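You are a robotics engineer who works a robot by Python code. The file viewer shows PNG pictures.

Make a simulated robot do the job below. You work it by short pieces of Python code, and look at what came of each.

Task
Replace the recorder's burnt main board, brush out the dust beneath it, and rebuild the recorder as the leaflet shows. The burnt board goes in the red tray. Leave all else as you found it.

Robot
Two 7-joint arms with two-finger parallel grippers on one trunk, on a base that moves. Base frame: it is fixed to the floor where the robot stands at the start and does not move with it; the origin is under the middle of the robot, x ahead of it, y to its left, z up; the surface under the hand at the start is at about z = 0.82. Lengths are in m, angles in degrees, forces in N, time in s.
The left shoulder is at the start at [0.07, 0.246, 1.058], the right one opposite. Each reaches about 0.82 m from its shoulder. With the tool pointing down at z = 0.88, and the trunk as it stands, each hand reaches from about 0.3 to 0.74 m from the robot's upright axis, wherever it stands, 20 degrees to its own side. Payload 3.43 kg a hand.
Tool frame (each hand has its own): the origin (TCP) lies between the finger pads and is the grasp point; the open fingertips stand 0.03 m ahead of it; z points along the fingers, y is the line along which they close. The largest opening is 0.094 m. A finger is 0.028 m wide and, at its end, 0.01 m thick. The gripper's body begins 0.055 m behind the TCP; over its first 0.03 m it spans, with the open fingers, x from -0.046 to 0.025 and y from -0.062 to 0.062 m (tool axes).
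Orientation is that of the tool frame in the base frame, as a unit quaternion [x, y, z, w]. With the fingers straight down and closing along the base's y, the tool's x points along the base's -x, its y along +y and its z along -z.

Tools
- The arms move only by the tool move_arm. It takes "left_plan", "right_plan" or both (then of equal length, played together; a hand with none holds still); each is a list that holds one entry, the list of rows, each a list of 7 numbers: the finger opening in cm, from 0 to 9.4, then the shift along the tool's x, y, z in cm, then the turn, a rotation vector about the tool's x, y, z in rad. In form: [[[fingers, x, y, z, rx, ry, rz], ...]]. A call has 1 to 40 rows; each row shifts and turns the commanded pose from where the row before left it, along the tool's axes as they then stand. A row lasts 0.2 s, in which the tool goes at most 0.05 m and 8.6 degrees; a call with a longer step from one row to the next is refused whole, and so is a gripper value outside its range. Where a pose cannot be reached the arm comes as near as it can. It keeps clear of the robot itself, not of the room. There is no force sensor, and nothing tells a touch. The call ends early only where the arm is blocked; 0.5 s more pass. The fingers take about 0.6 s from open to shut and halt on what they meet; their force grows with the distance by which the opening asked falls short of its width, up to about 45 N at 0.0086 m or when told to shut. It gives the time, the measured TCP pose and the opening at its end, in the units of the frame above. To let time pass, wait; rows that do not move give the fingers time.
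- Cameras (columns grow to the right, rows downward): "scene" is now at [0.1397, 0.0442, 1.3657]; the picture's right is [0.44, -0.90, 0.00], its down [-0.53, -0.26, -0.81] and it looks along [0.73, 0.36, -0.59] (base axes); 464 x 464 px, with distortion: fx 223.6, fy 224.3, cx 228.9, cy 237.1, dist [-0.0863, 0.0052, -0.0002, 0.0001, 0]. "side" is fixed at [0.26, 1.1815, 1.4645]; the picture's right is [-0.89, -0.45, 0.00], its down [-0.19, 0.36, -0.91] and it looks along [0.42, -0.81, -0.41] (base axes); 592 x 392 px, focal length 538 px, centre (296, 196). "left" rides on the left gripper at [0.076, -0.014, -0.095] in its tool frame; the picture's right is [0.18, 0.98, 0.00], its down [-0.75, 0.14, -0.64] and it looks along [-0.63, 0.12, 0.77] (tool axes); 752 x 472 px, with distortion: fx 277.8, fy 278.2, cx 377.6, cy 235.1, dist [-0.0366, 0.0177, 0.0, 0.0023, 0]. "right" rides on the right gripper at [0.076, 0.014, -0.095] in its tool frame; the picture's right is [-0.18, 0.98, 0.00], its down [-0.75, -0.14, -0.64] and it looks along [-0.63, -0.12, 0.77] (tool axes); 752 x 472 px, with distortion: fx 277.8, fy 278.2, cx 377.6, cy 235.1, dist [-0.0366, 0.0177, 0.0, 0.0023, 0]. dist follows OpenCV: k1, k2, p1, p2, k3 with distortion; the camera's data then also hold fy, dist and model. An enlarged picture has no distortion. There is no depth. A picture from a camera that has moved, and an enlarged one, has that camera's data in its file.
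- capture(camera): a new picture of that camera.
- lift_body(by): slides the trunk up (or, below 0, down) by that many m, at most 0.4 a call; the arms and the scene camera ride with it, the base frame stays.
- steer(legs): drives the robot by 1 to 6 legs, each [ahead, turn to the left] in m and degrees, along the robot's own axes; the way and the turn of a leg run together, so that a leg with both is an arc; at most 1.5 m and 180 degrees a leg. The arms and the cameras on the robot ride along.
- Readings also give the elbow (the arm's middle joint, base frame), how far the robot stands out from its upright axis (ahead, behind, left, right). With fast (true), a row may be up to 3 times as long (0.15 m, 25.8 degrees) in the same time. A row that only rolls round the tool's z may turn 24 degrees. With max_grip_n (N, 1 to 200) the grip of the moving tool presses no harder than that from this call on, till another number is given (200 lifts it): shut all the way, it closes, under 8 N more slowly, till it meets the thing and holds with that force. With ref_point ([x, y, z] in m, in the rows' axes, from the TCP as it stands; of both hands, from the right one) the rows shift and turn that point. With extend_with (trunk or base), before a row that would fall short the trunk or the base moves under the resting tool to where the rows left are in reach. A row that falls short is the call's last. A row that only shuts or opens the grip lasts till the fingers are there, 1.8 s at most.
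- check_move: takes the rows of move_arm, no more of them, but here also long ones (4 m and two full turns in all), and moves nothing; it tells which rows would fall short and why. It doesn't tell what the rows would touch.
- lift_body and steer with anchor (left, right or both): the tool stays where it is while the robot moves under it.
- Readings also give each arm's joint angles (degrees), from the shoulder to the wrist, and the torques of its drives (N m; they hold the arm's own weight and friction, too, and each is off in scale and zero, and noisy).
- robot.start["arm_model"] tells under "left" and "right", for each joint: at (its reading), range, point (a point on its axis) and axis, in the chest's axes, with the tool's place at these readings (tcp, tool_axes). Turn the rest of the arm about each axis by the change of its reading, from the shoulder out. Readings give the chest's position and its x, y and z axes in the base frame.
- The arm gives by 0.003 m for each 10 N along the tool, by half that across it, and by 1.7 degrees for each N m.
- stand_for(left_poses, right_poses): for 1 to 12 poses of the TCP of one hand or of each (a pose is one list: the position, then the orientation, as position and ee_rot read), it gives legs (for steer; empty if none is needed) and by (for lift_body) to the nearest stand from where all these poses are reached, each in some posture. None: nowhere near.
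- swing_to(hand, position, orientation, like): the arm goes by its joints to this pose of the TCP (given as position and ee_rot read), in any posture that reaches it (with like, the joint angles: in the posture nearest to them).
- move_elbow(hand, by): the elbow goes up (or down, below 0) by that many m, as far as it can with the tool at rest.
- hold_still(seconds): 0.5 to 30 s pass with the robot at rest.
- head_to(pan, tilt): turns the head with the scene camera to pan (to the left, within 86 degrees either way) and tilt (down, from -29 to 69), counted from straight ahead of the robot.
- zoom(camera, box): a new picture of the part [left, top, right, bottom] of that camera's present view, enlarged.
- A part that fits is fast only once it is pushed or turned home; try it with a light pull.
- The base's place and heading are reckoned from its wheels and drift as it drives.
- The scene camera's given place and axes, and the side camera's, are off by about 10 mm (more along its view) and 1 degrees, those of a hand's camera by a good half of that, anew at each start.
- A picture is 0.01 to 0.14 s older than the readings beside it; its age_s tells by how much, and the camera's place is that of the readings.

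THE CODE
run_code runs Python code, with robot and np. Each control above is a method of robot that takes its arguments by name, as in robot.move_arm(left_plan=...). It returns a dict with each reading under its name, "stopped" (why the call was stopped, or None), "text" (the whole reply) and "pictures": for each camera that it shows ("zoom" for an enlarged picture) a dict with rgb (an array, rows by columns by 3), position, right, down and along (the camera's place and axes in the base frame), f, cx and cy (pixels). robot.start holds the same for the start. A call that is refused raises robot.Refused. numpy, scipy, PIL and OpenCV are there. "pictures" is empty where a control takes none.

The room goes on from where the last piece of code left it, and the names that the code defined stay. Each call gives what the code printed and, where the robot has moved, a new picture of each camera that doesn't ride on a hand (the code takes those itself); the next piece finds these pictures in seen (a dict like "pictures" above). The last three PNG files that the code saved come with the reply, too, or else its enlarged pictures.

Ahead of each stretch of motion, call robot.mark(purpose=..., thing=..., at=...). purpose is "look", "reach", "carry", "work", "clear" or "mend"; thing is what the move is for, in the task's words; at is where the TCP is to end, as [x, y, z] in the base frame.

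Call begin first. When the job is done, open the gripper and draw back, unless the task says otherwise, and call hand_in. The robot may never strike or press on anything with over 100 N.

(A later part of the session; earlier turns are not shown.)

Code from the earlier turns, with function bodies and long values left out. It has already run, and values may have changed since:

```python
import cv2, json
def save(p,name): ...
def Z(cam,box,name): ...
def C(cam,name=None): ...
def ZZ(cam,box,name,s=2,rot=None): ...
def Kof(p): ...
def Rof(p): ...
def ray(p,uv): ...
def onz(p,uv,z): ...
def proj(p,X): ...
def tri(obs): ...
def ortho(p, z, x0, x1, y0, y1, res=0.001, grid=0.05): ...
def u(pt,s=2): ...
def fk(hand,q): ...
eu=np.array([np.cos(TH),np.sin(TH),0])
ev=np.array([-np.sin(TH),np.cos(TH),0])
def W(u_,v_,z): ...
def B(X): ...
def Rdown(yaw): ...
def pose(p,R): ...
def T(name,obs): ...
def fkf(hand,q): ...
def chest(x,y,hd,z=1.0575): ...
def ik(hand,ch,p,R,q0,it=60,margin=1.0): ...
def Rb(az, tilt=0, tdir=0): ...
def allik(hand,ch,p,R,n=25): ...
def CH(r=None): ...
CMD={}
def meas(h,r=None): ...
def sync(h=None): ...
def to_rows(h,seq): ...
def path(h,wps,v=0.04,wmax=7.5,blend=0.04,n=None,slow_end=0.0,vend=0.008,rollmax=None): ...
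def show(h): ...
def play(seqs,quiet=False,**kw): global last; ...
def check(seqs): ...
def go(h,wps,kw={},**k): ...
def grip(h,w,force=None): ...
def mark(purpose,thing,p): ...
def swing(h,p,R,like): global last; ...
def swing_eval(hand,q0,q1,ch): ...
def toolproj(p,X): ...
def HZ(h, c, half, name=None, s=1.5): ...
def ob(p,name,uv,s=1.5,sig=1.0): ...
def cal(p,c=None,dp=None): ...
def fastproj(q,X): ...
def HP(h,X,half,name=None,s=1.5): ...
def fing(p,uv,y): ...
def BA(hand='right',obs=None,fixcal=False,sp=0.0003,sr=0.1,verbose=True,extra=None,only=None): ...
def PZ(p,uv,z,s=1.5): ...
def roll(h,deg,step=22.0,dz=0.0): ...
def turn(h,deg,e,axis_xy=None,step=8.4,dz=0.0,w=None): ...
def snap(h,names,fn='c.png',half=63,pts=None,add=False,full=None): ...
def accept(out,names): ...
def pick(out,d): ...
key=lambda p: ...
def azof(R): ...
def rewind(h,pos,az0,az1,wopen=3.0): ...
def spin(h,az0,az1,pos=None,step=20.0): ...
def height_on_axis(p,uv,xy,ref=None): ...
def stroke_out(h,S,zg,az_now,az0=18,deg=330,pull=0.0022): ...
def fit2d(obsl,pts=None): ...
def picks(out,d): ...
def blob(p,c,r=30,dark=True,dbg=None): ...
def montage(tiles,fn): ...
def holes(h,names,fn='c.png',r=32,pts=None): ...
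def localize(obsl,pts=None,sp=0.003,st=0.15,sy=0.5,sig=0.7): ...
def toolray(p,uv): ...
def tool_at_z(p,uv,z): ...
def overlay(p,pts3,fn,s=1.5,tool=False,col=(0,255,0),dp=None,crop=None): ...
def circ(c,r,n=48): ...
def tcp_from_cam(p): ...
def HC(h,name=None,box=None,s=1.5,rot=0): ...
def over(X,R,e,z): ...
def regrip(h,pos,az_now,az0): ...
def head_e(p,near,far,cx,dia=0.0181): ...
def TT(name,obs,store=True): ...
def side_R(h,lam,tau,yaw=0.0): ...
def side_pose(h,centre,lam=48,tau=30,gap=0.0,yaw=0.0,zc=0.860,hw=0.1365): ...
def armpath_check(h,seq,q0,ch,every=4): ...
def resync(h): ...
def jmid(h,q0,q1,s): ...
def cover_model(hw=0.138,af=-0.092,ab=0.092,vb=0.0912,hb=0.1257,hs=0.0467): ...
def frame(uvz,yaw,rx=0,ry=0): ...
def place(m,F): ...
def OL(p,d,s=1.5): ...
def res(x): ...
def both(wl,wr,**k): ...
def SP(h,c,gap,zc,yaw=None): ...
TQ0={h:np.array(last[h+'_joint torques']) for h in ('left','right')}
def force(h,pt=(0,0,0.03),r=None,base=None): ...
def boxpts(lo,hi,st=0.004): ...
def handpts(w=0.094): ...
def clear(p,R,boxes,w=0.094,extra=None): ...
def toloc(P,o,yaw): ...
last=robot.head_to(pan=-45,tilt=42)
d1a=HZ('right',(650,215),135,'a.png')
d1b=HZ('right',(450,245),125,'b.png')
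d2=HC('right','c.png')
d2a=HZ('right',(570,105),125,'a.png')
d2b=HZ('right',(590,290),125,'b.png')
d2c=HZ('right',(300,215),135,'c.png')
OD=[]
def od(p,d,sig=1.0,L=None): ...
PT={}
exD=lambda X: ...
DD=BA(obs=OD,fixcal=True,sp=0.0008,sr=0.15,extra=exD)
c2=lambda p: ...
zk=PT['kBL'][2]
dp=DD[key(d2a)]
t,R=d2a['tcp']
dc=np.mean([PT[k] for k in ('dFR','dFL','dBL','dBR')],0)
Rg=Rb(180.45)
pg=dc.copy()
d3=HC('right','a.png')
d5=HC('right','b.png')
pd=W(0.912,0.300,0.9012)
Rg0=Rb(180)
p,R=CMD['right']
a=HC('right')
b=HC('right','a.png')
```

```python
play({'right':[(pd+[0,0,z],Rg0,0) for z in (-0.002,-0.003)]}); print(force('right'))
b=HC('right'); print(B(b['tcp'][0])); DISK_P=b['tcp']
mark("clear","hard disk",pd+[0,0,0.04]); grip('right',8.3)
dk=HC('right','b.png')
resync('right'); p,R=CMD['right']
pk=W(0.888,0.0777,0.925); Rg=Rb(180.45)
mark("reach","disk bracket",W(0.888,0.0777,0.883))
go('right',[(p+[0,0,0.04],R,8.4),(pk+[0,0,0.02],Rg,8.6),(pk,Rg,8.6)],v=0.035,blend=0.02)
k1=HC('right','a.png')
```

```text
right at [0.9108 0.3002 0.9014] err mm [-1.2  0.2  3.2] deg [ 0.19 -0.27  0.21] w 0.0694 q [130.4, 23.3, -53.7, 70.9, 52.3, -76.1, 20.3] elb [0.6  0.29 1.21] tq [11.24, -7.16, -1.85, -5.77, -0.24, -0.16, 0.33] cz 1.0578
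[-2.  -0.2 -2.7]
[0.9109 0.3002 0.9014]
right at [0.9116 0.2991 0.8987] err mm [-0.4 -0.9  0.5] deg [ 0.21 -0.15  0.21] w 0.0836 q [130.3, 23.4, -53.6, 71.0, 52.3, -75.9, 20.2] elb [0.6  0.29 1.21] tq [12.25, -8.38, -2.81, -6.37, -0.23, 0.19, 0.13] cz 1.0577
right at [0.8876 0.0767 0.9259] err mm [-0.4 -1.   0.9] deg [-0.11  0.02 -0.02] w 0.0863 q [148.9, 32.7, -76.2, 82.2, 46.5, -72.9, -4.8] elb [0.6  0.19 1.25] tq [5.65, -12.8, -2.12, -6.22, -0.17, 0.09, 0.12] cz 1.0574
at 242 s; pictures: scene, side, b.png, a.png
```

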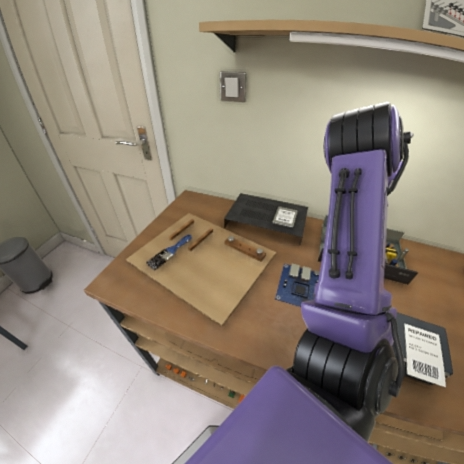

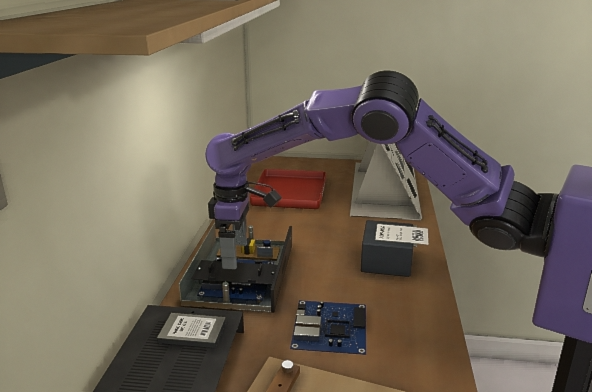

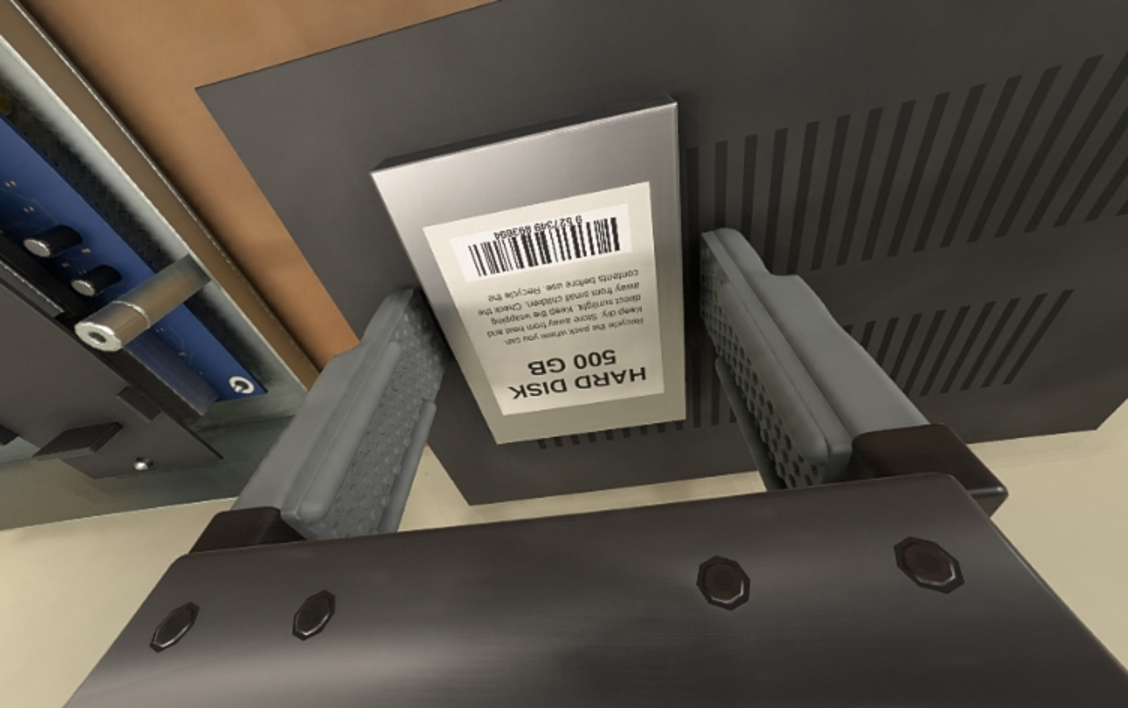

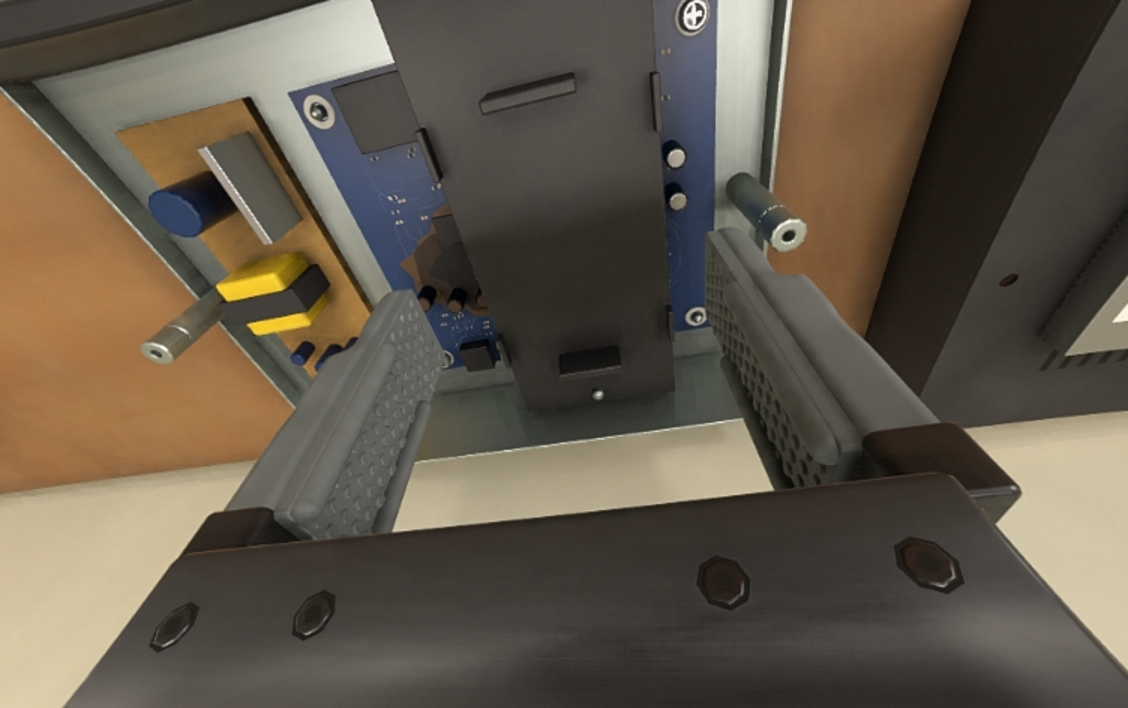

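```python
k1a=HZ('right',(540,115),125,'a.png'); k1b=HZ('right',(590,320),125,'b.png'); k1c=HZ('right',(255,235),135,'c.png')
```

```text
at 242 s; pictures: a.png, b.png, c.png
```

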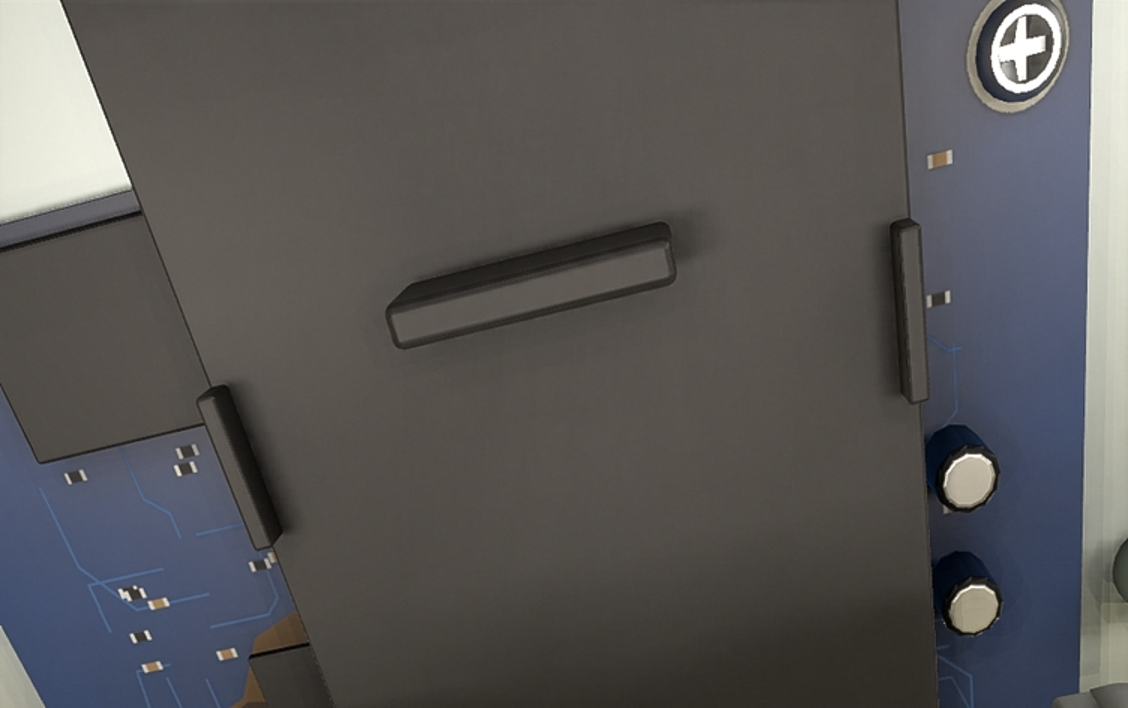

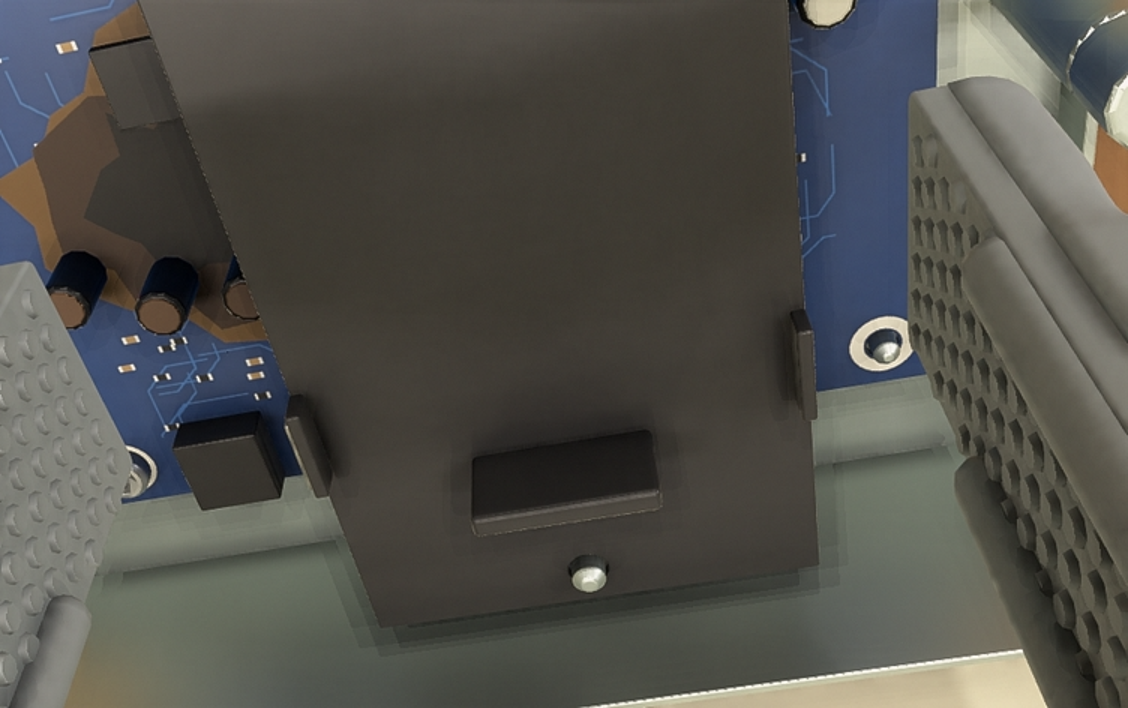

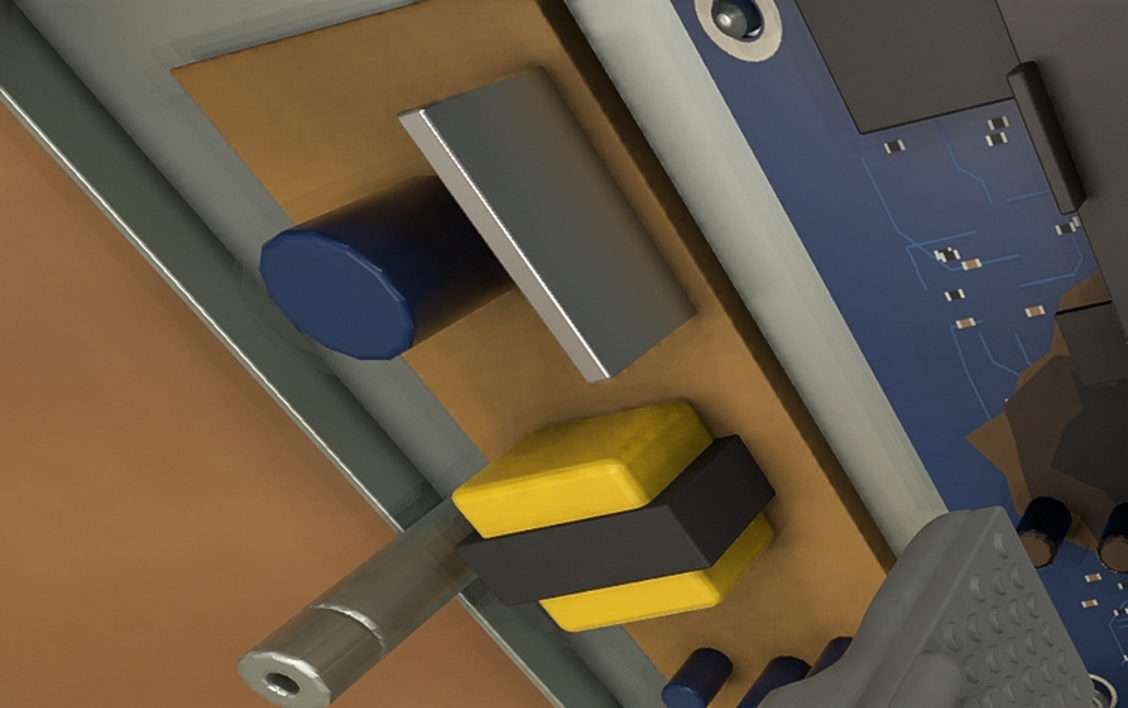

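```python
od(k1a,{'sFL':(1024,48),'stF_R':(396,326),'stF_L':(672,259)})
od(d2a,{'stF_R':(270,332),'stF_L':(483,274)},sig=2)
od(k1b,{'kBR':(381,626),'kBL':(819,565),'bpB':(590,579),'rBL':(884,343)})
od(k1c,{'psFR':(171,70),'pl1':(398,115),'pl2':(420,110),'pl3':(609,378),'bigcap':(337,298),'tr1':(666,505),'tr2':(710,569),'postR':(283,684),'rFR':(738,17),'cap1':(686,695)})
DD=BA(obs=OD,fixcal=True,sp=0.0008,sr=0.15,extra=exD,only=['stF_R','stF_L','kBR','kBL','bpB','bpF','postR','psFR','sFL','sBR'])
dp=DD[key(k1a)]; t,R=k1a['tcp']; CMD['right']=(t+dp[:3],CMD['right'][1])
pg=(PT['bpF']+PT['bpB'])/2; pg[2]=0.8820; print(B(pg))
go('right',[(pg,Rg,8.6)],v=0.025,slow_end=0.012,vend=0.007)
TQ0['right']=np.array(last['right_joint torques'])
play({'right':[(pg,Rg,7.9),(pg,Rg,0)]},max_grip_n=20)
k2=HC('right','a.png'); print(B(k2['tcp'][0]))
mark("carry","disk bracket",W(0.912,0.30,0.906))
play({'right':[(pg+[0,0,z],Rg,0) for z in (0.001,0.003,0.005,0.008,0.011)]}); print(force('right'))
k3=HC('right','b.png')
zs4=ZZ('side',[170,215,300,320],'c.png',s=2)
```

```text
cal mm [-7.96  1.12 14.3 ] +- [8.  8.  0.3] deg [ 0.69 -0.49  0.73] +- [1. 1. 1.]
  bpF [0.8089 0.0769 0.8619] [0.5 0.5 0.9]
  bpB [0.9671 0.0784 0.8605] [1.5 0.7 1.6]
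  sFL [0.8272 0.1312 0.8381] [0.5 0.6 1. ]
  sBR [ 0.9479 -0.0015  0.8387] [1.1 0.6 1.2]
  kBL [0.9722 0.1162 0.8594] [1.7 1.  1.9]
  kBR [0.9737 0.0409 0.8585] [3.  0.6 3. ]
  postR [ 0.8924 -0.0967  0.8769] [2.2 2.5 2.4]
  psFR [ 0.8195 -0.086   0.8321] [1.3 3.2 3.6]
  stF_R [0.835  0.064  0.8729] [ 2.9  2.7 16.4]
  stF_L [0.835  0.0909 0.8709] [0.9 0.5 6.4]
rms 0.44 worst [('kBL', 0, array([-0.9,  1.9])), ('sBR', 1, array([ 0.8, -1.7])), ('cap1', 2, array([-0.4,  1.5]))]
pose corr max mm/deg 0.36 0.12
[0.888  0.0777 0.882 ]
right at [0.8872 0.0788 0.8813] err mm [-0.8  1.1 -0.7] deg [-0.11  0.02 -0.02] w 0.0863 q [146.3, 35.9, -73.0, 83.6, 45.7, -66.4, -7.6] elb [0.61 0.19 1.23] tq [5.64, -12.06, -2.35, -6.05, -0.18, 0.16, 0.12] cz 1.0574
right at [0.8872 0.0774 0.8825] err mm [-0.8 -0.2  0.5] deg [-0.13 -0.09 -0.02] w 0.0751 q [146.3, 35.9, -73.0, 83.5, 45.6, -66.3, -7.6] elb [0.61 0.19 1.23] tq [6.29, -12.8, -2.24, -5.9, -0.1, 0.21, 0.2] cz 1.0574
[0.8865 0.0789 0.8818]
right at [0.8873 0.0786 0.8943] err mm [-0.7  1.   1.3] deg [-0.13 -0.09 -0.02] w 0.0751 q [147.1, 34.9, -73.8, 83.4, 45.6, -67.9, -6.7] elb [0.61 0.19 1.24] tq [6.13, -12.83, -2.36, -6.51, -0.23, 0.06, 0.15] cz 1.0574
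[-0.5  0.2  2.2]
at 246 s; pictures: scene, side, a.png, b.png, c.png
```

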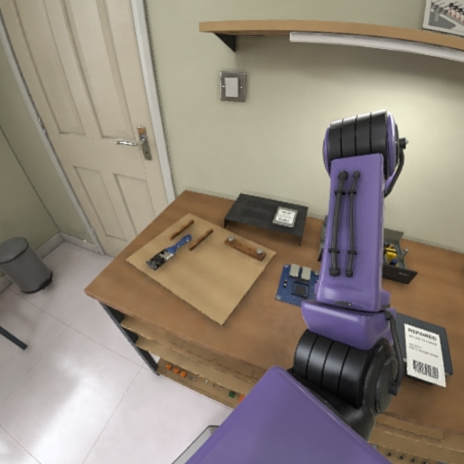

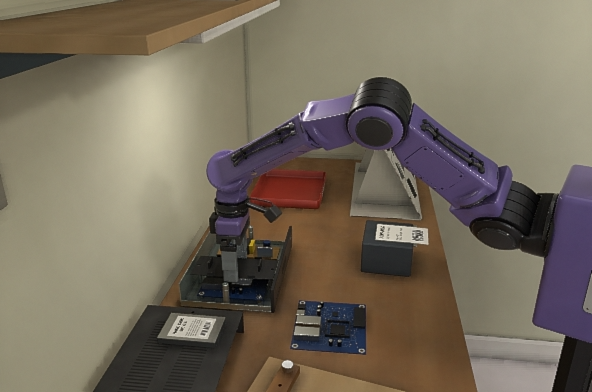

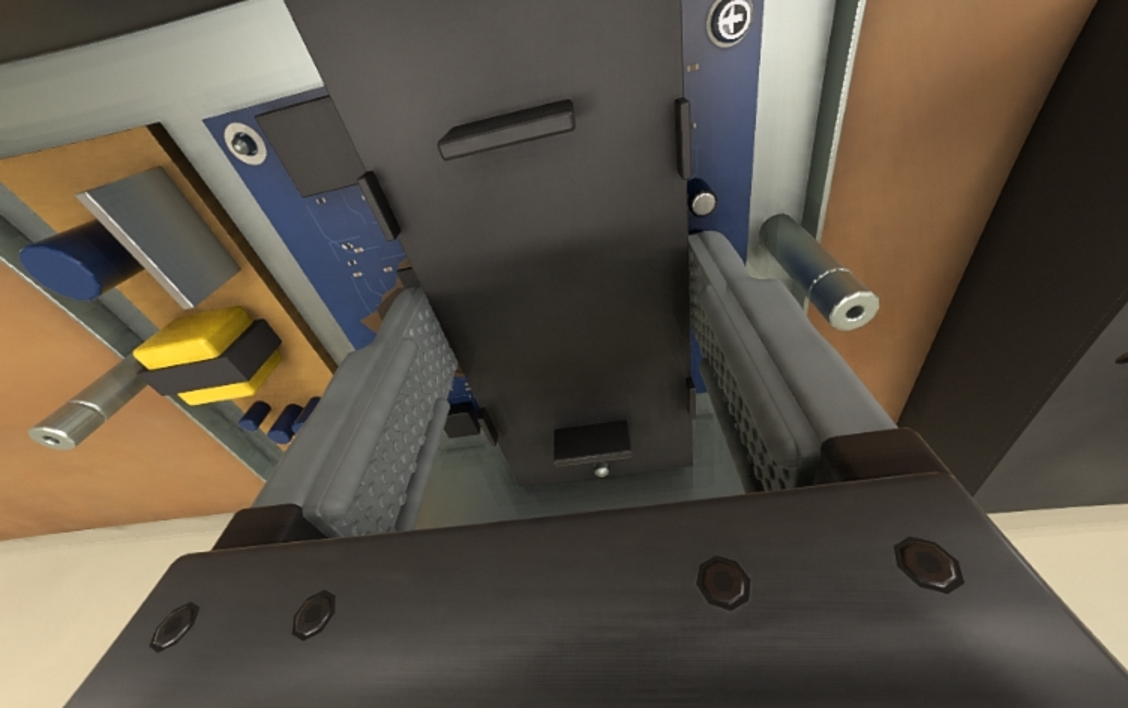

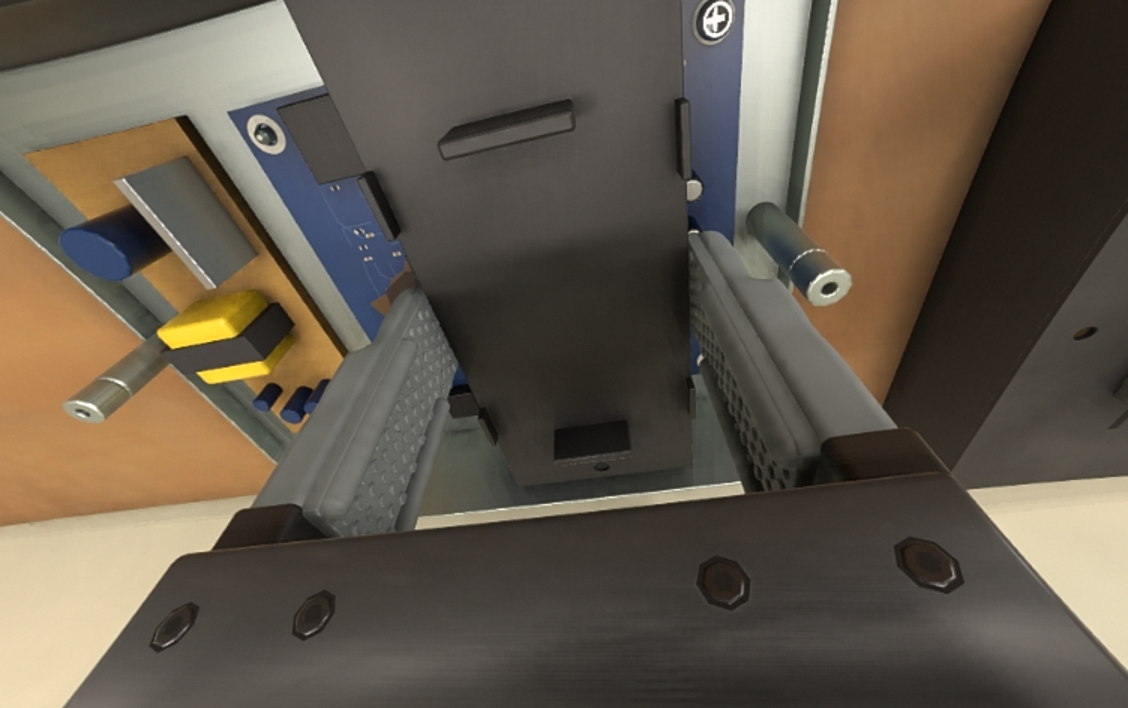

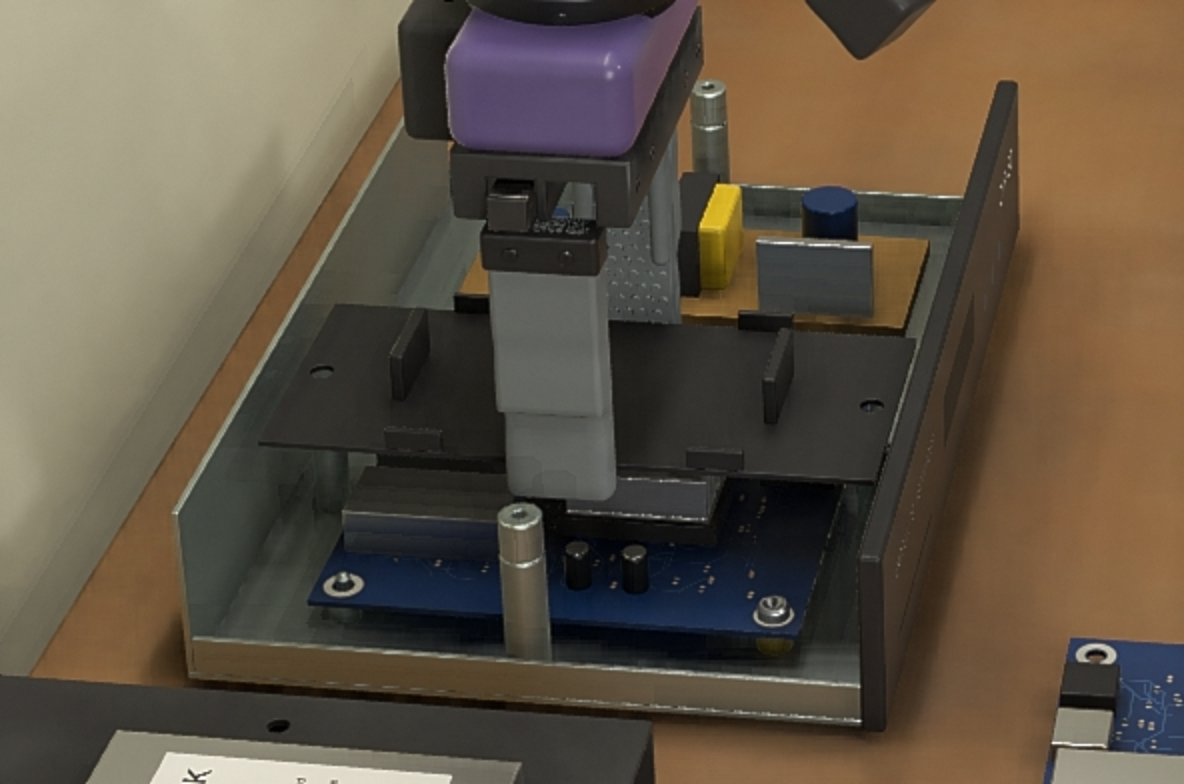

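```python
k3a=HZ('right',(540,150),140); k3b=HZ('right',(590,430),100)
resync('right'); p,R=CMD['right']
pd=W(0.9112,0.2997,0.9059)
mark("carry","disk bracket",pd)
go('right',[(p+[0,0,0.05],R,0),(pd+[0,0,0.038],Rg0,0),(pd+[0,0,0.003],Rg0,0)],v=0.035,slow_end=0.008,vend=0.006,blend=0.02)
TQ0['right']=np.array(last['right_joint torques']); a=HC('right','b.png'); print(B(a['tcp'][0]))
ZZ('side',[130,270,250,360],'a.png',s=1.6);
```

```text
right at [0.9094 0.2986 0.9089] err mm [-1.8 -1.1  0. ] deg [ 0.19 -0.27 -0.15] w 0.0751 q [131.3, 22.8, -54.3, 71.2, 52.3, -77.0, 21.0] elb [0.59 0.29 1.21] tq [11.9, -7.93, -2.77, -6.85, -0.17, 0.07, 0.21] cz 1.0576
[0.9106 0.2982 0.9087]
at 249 s; pictures: scene, side, b.png, a.png
```

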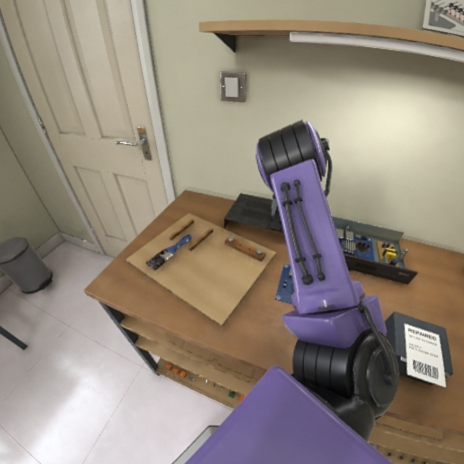

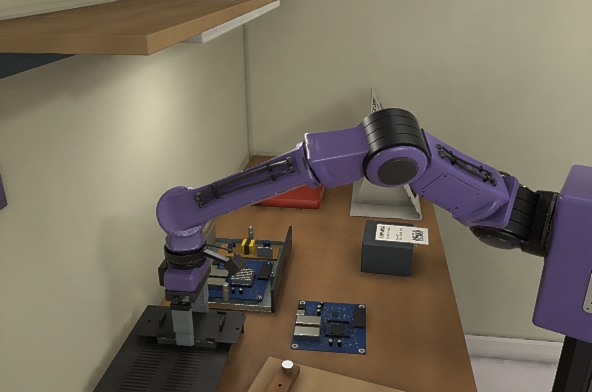

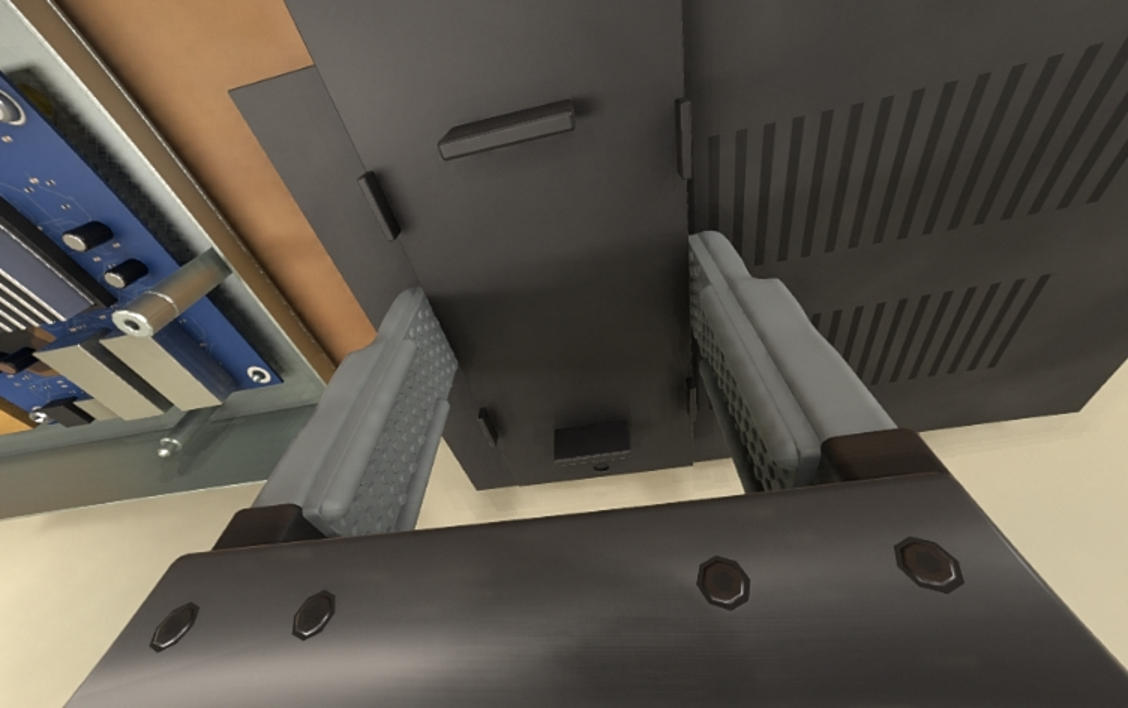

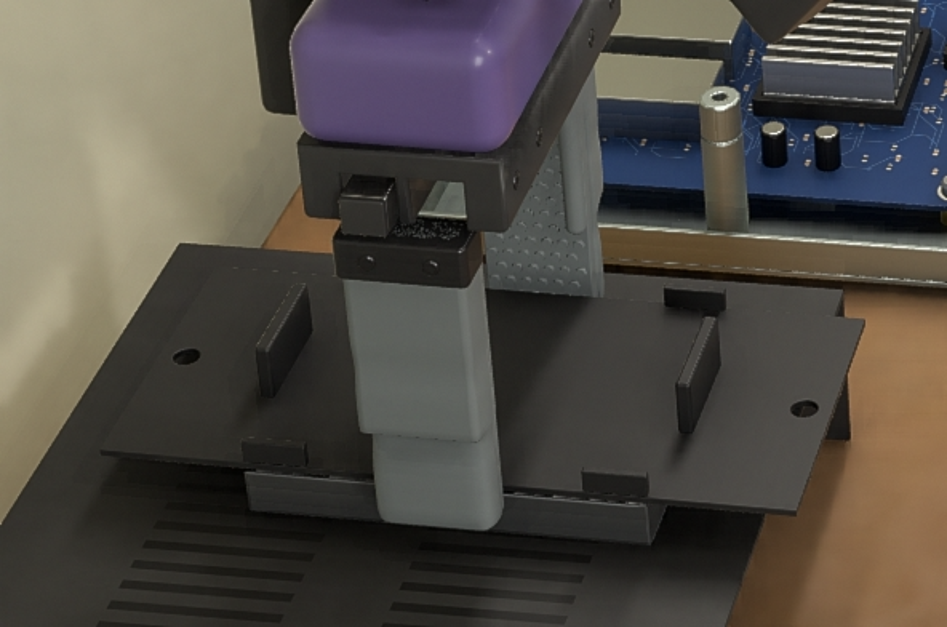

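```python
pd2=pd+0.001*ev+0.0005*eu
play({'right':[(pd2+[0,0,z],Rg0,0) for z in (0.0015,0.0003,-0.0007)]}); print(force('right'))
b=HC('right'); print(B(b['tcp'][0])); BRK_P=b['tcp']
mark("clear","disk bracket",pd+[0,0,0.04]); grip('right',8.6)
resync('right'); p,R=CMD['right']
ph=W(0.8728,0.0777,0.925)
mark("reach","heat sink",W(0.8728,0.0777,0.874))
go('right',[(p+[0,0,0.04],R,8.6),(ph+[0,0,0.02],Rg,6.5),(ph,Rg,5.4)],v=0.035,blend=0.02)
hs1=HC('right','a.png'); hs1a=HZ('right',(560,215),110,'b.png')
zs5=ZZ('side',[170,215,300,320],'c.png',s=2)
```

```text
right at [0.9096 0.3004 0.9057] err mm [-2.1 -0.3  0.5] deg [ 0.09 -0.13 -0.15] w 0.0751 q [130.8, 22.9, -54.0, 70.9, 52.3, -76.9, 21.3] elb [0.59 0.28 1.21] tq [11.21, -6.72, -2.07, -6.28, -0.14, 0.02, 0.17] cz 1.0576
[-0.3  0.2 -2.6]
[0.9113 0.3016 0.907 ]
right at [0.9111 0.2998 0.9063] err mm [-0.6 -0.9  1.1] deg [-0.13 -0.09 -0.15] w 0.086 q [130.5, 23.1, -53.9, 70.5, 52.3, -77.1, 21.5] elb [0.6  0.29 1.21] tq [13.11, -7.77, -2.87, -5.79, -0.2, 0.19, 0.11] cz 1.0575
right at [0.8713 0.0775 0.9254] err mm [-1.5 -0.2  0.4] deg [ 0.09 -0.13  0.23] w 0.0543 q [150.7, 30.1, -76.7, 87.3, 45.3, -70.2, -6.9] elb [0.59 0.2  1.26] tq [5.04, -11.98, -2.14, -6.04, -0.22, 0.23, 0.16] cz 1.0574
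at 253 s; pictures: scene, side, a.png, b.png, c.png
```

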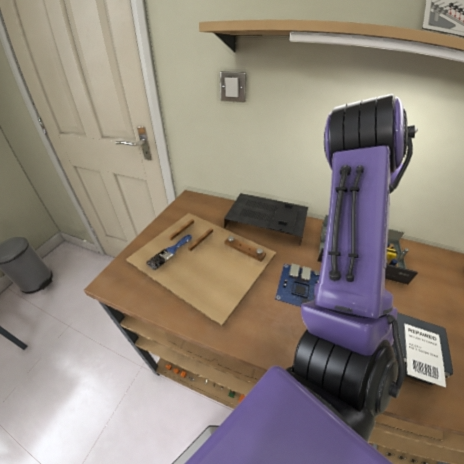

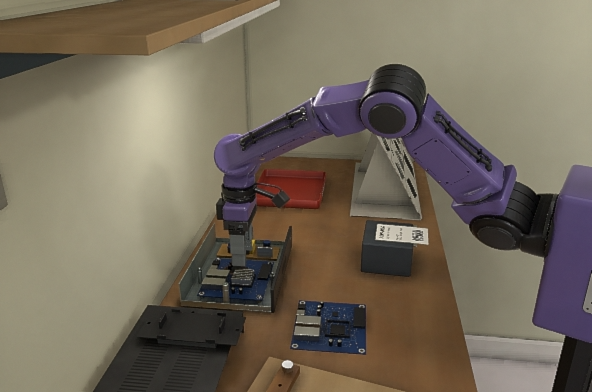

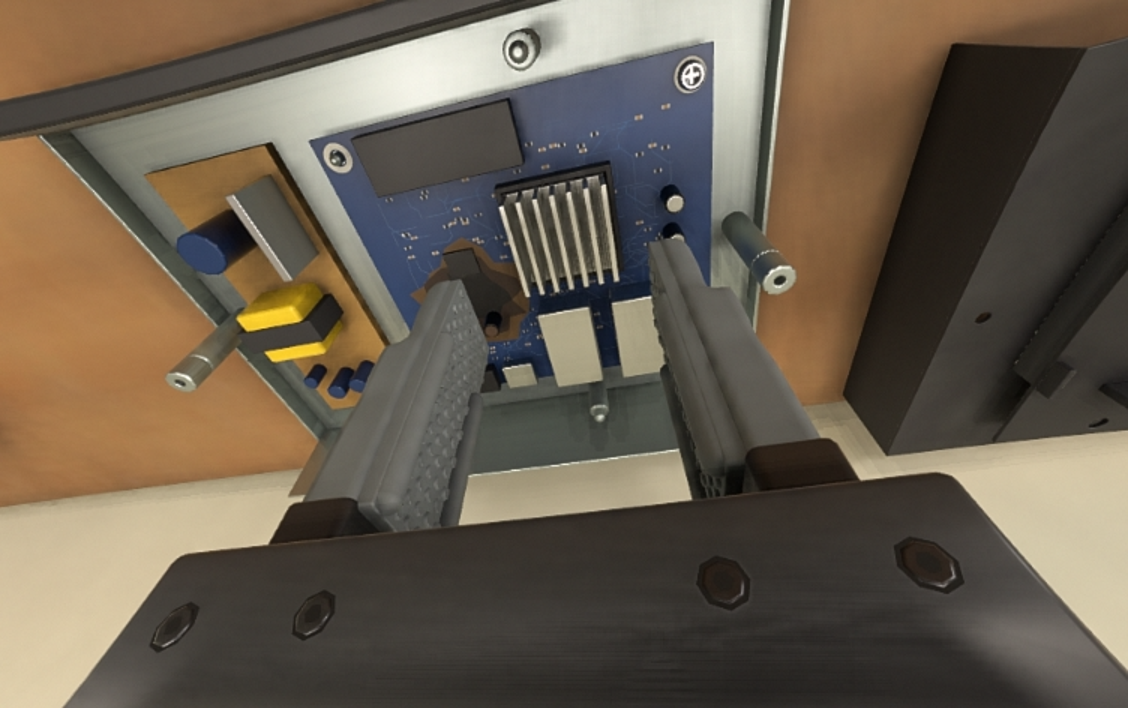

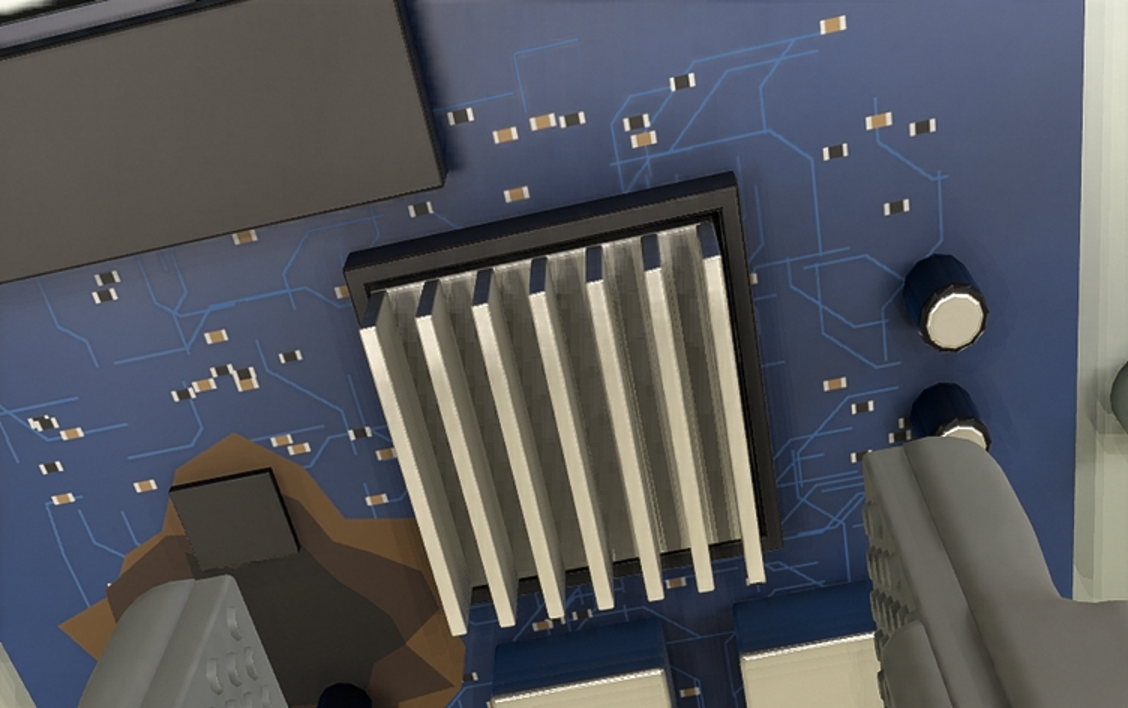

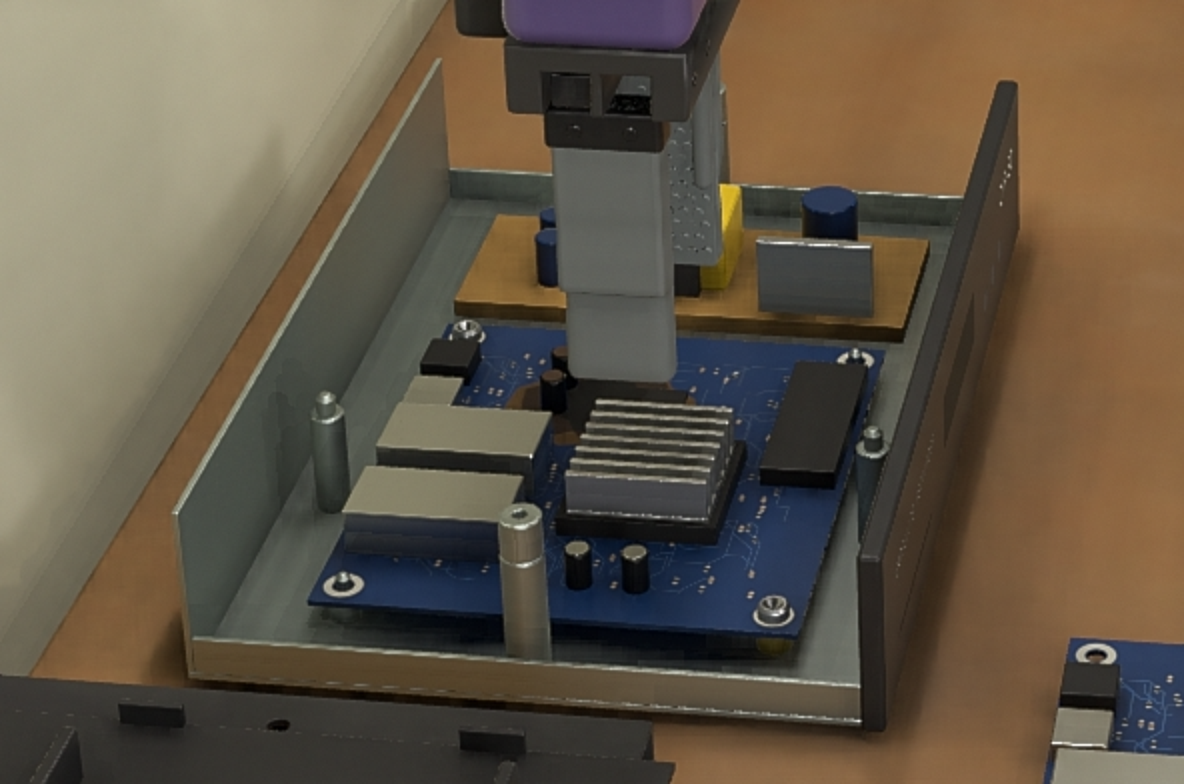

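```python
hs1b=HZ('right',(600,70),110); hs1c=HZ('right',(280,240),135)
for z in (0.850,0.853,0.856):
    P=PZ(hs1a,[(361,332),(721,255),(764,581),(452,637)],z); print(z,P.mean(0),np.linalg.norm(P[0]-P[1]).round(4),np.linalg.norm(P[1]-P[2]).round(4))
print('fin foot',PZ(hs1a,[(372,291),(712,221)],0.8415),'frame',PZ(hs1a,[(345,272),(737,186),(779,548)],0.8405))
resync('right')
pg=W(0.8728,0.0777,0.8732); HS_G=pg.copy()
go('right',[(pg,Rg,5.0)],v=0.025,slow_end=0.012,vend=0.007)
TQ0['right']=np.array(last['right_joint torques'])
hs2=HZ('right',(560,290),125,'a.png'); print(B(hs2['tcp'][0]))
```

```text
0.85 [0.8755 0.0766 0.85  ] 0.0408 0.0409
0.853 [0.8741 0.0769 0.853 ] 0.04 0.0401
0.856 [0.8727 0.0771 0.856 ] 0.0392 0.0394
fin foot [[0.8538 0.0568 0.8415]
 [0.8536 0.0967 0.8415]] frame [[0.8515 0.0542 0.8405]
 [0.8507 0.0999 0.8405]
 [0.8966 0.0999 0.8405]]
right at [0.8731 0.0771 0.8705] err mm [ 0.3 -0.6 -2.7] deg [ 0.11 -0.02  0.23] w 0.0498 q [146.9, 34.7, -73.2, 88.0, 45.7, -63.0, -10.8] elb [0.61 0.19 1.24] tq [6.09, -12.27, -2.56, -5.7, -0.22, 0.18, 0.19] cz 1.0573
[0.8735 0.079  0.8713]
at 255 s; pictures: scene, side, a.png
```

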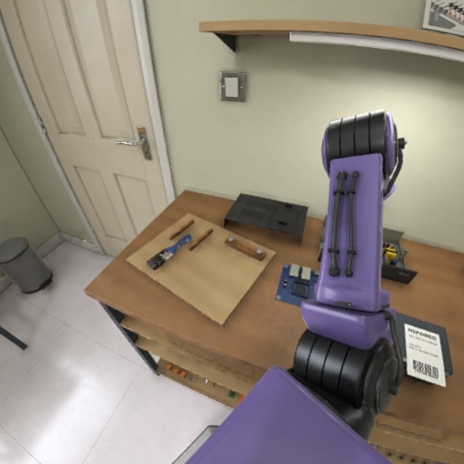

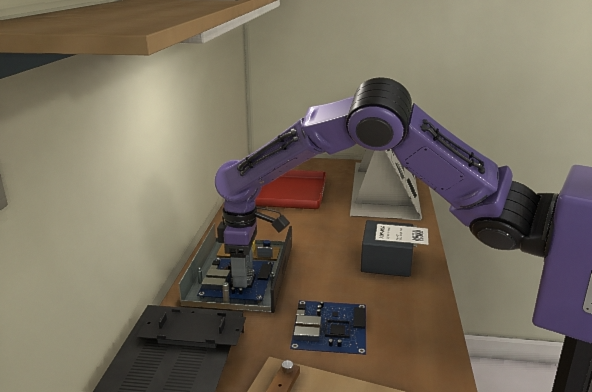

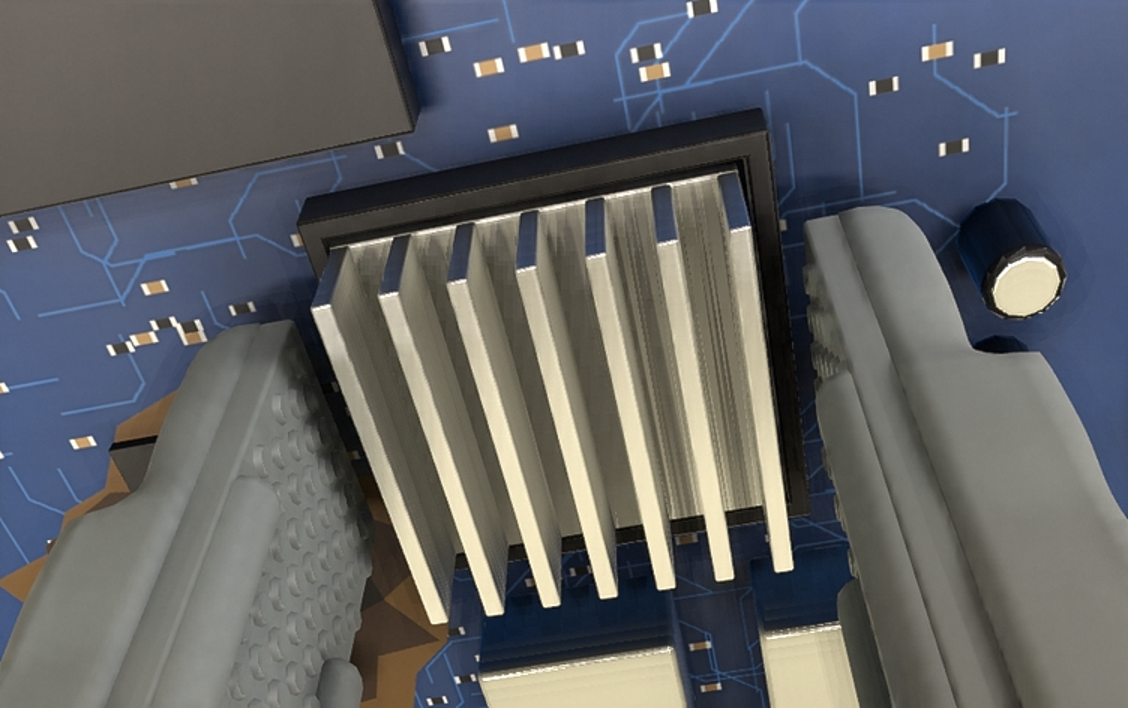

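```python
pg=pg+[0,0,0.0022]
play({'right':[(pg,Rg,4.9),(pg,Rg,4.5),(pg,Rg,0)]},max_grip_n=20)
hs3=HZ('right',(560,290),125,'a.png'); print(B(hs3['tcp'][0])); TQ0['right']=np.array(last['right_joint torques'])
mark("carry","heat sink",W(0.90,0.41,0.904))
play({'right':[(pg+[0,0,z],Rg,0) for z in (0.001,0.003,0.005,0.008,0.011)]}); print(force('right'))
hs4=HZ('right',(560,290),125,'b.png')
zs6=ZZ('side',[170,215,300,320],'c.png',s=2)
```

```text
right at [0.8724 0.0781 0.8751] err mm [-0.4  0.4 -0.3] deg [0.   0.   0.23] w 0.0397 q [147.0, 34.5, -73.3, 87.9, 45.7, -63.4, -10.5] elb [0.61 0.19 1.24] tq [5.5, -11.67, -2.24, -6.02, -0.2, 0.14, 0.21] cz 1.0573
[0.8736 0.0793 0.8757]
right at [0.8727 0.078  0.8841] err mm [-0.1  0.3 -2.3] deg [0.   0.   0.23] w 0.0388 q [147.7, 33.6, -74.0, 87.7, 45.6, -64.9, -9.6] elb [0.61 0.2  1.24] tq [6.27, -12.99, -2.46, -6.13, -0.2, 0.01, 0.17] cz 1.0573
[-0.8  0.4  2.7]
at 257 s; pictures: scene, side, a.png, b.png, c.png
```

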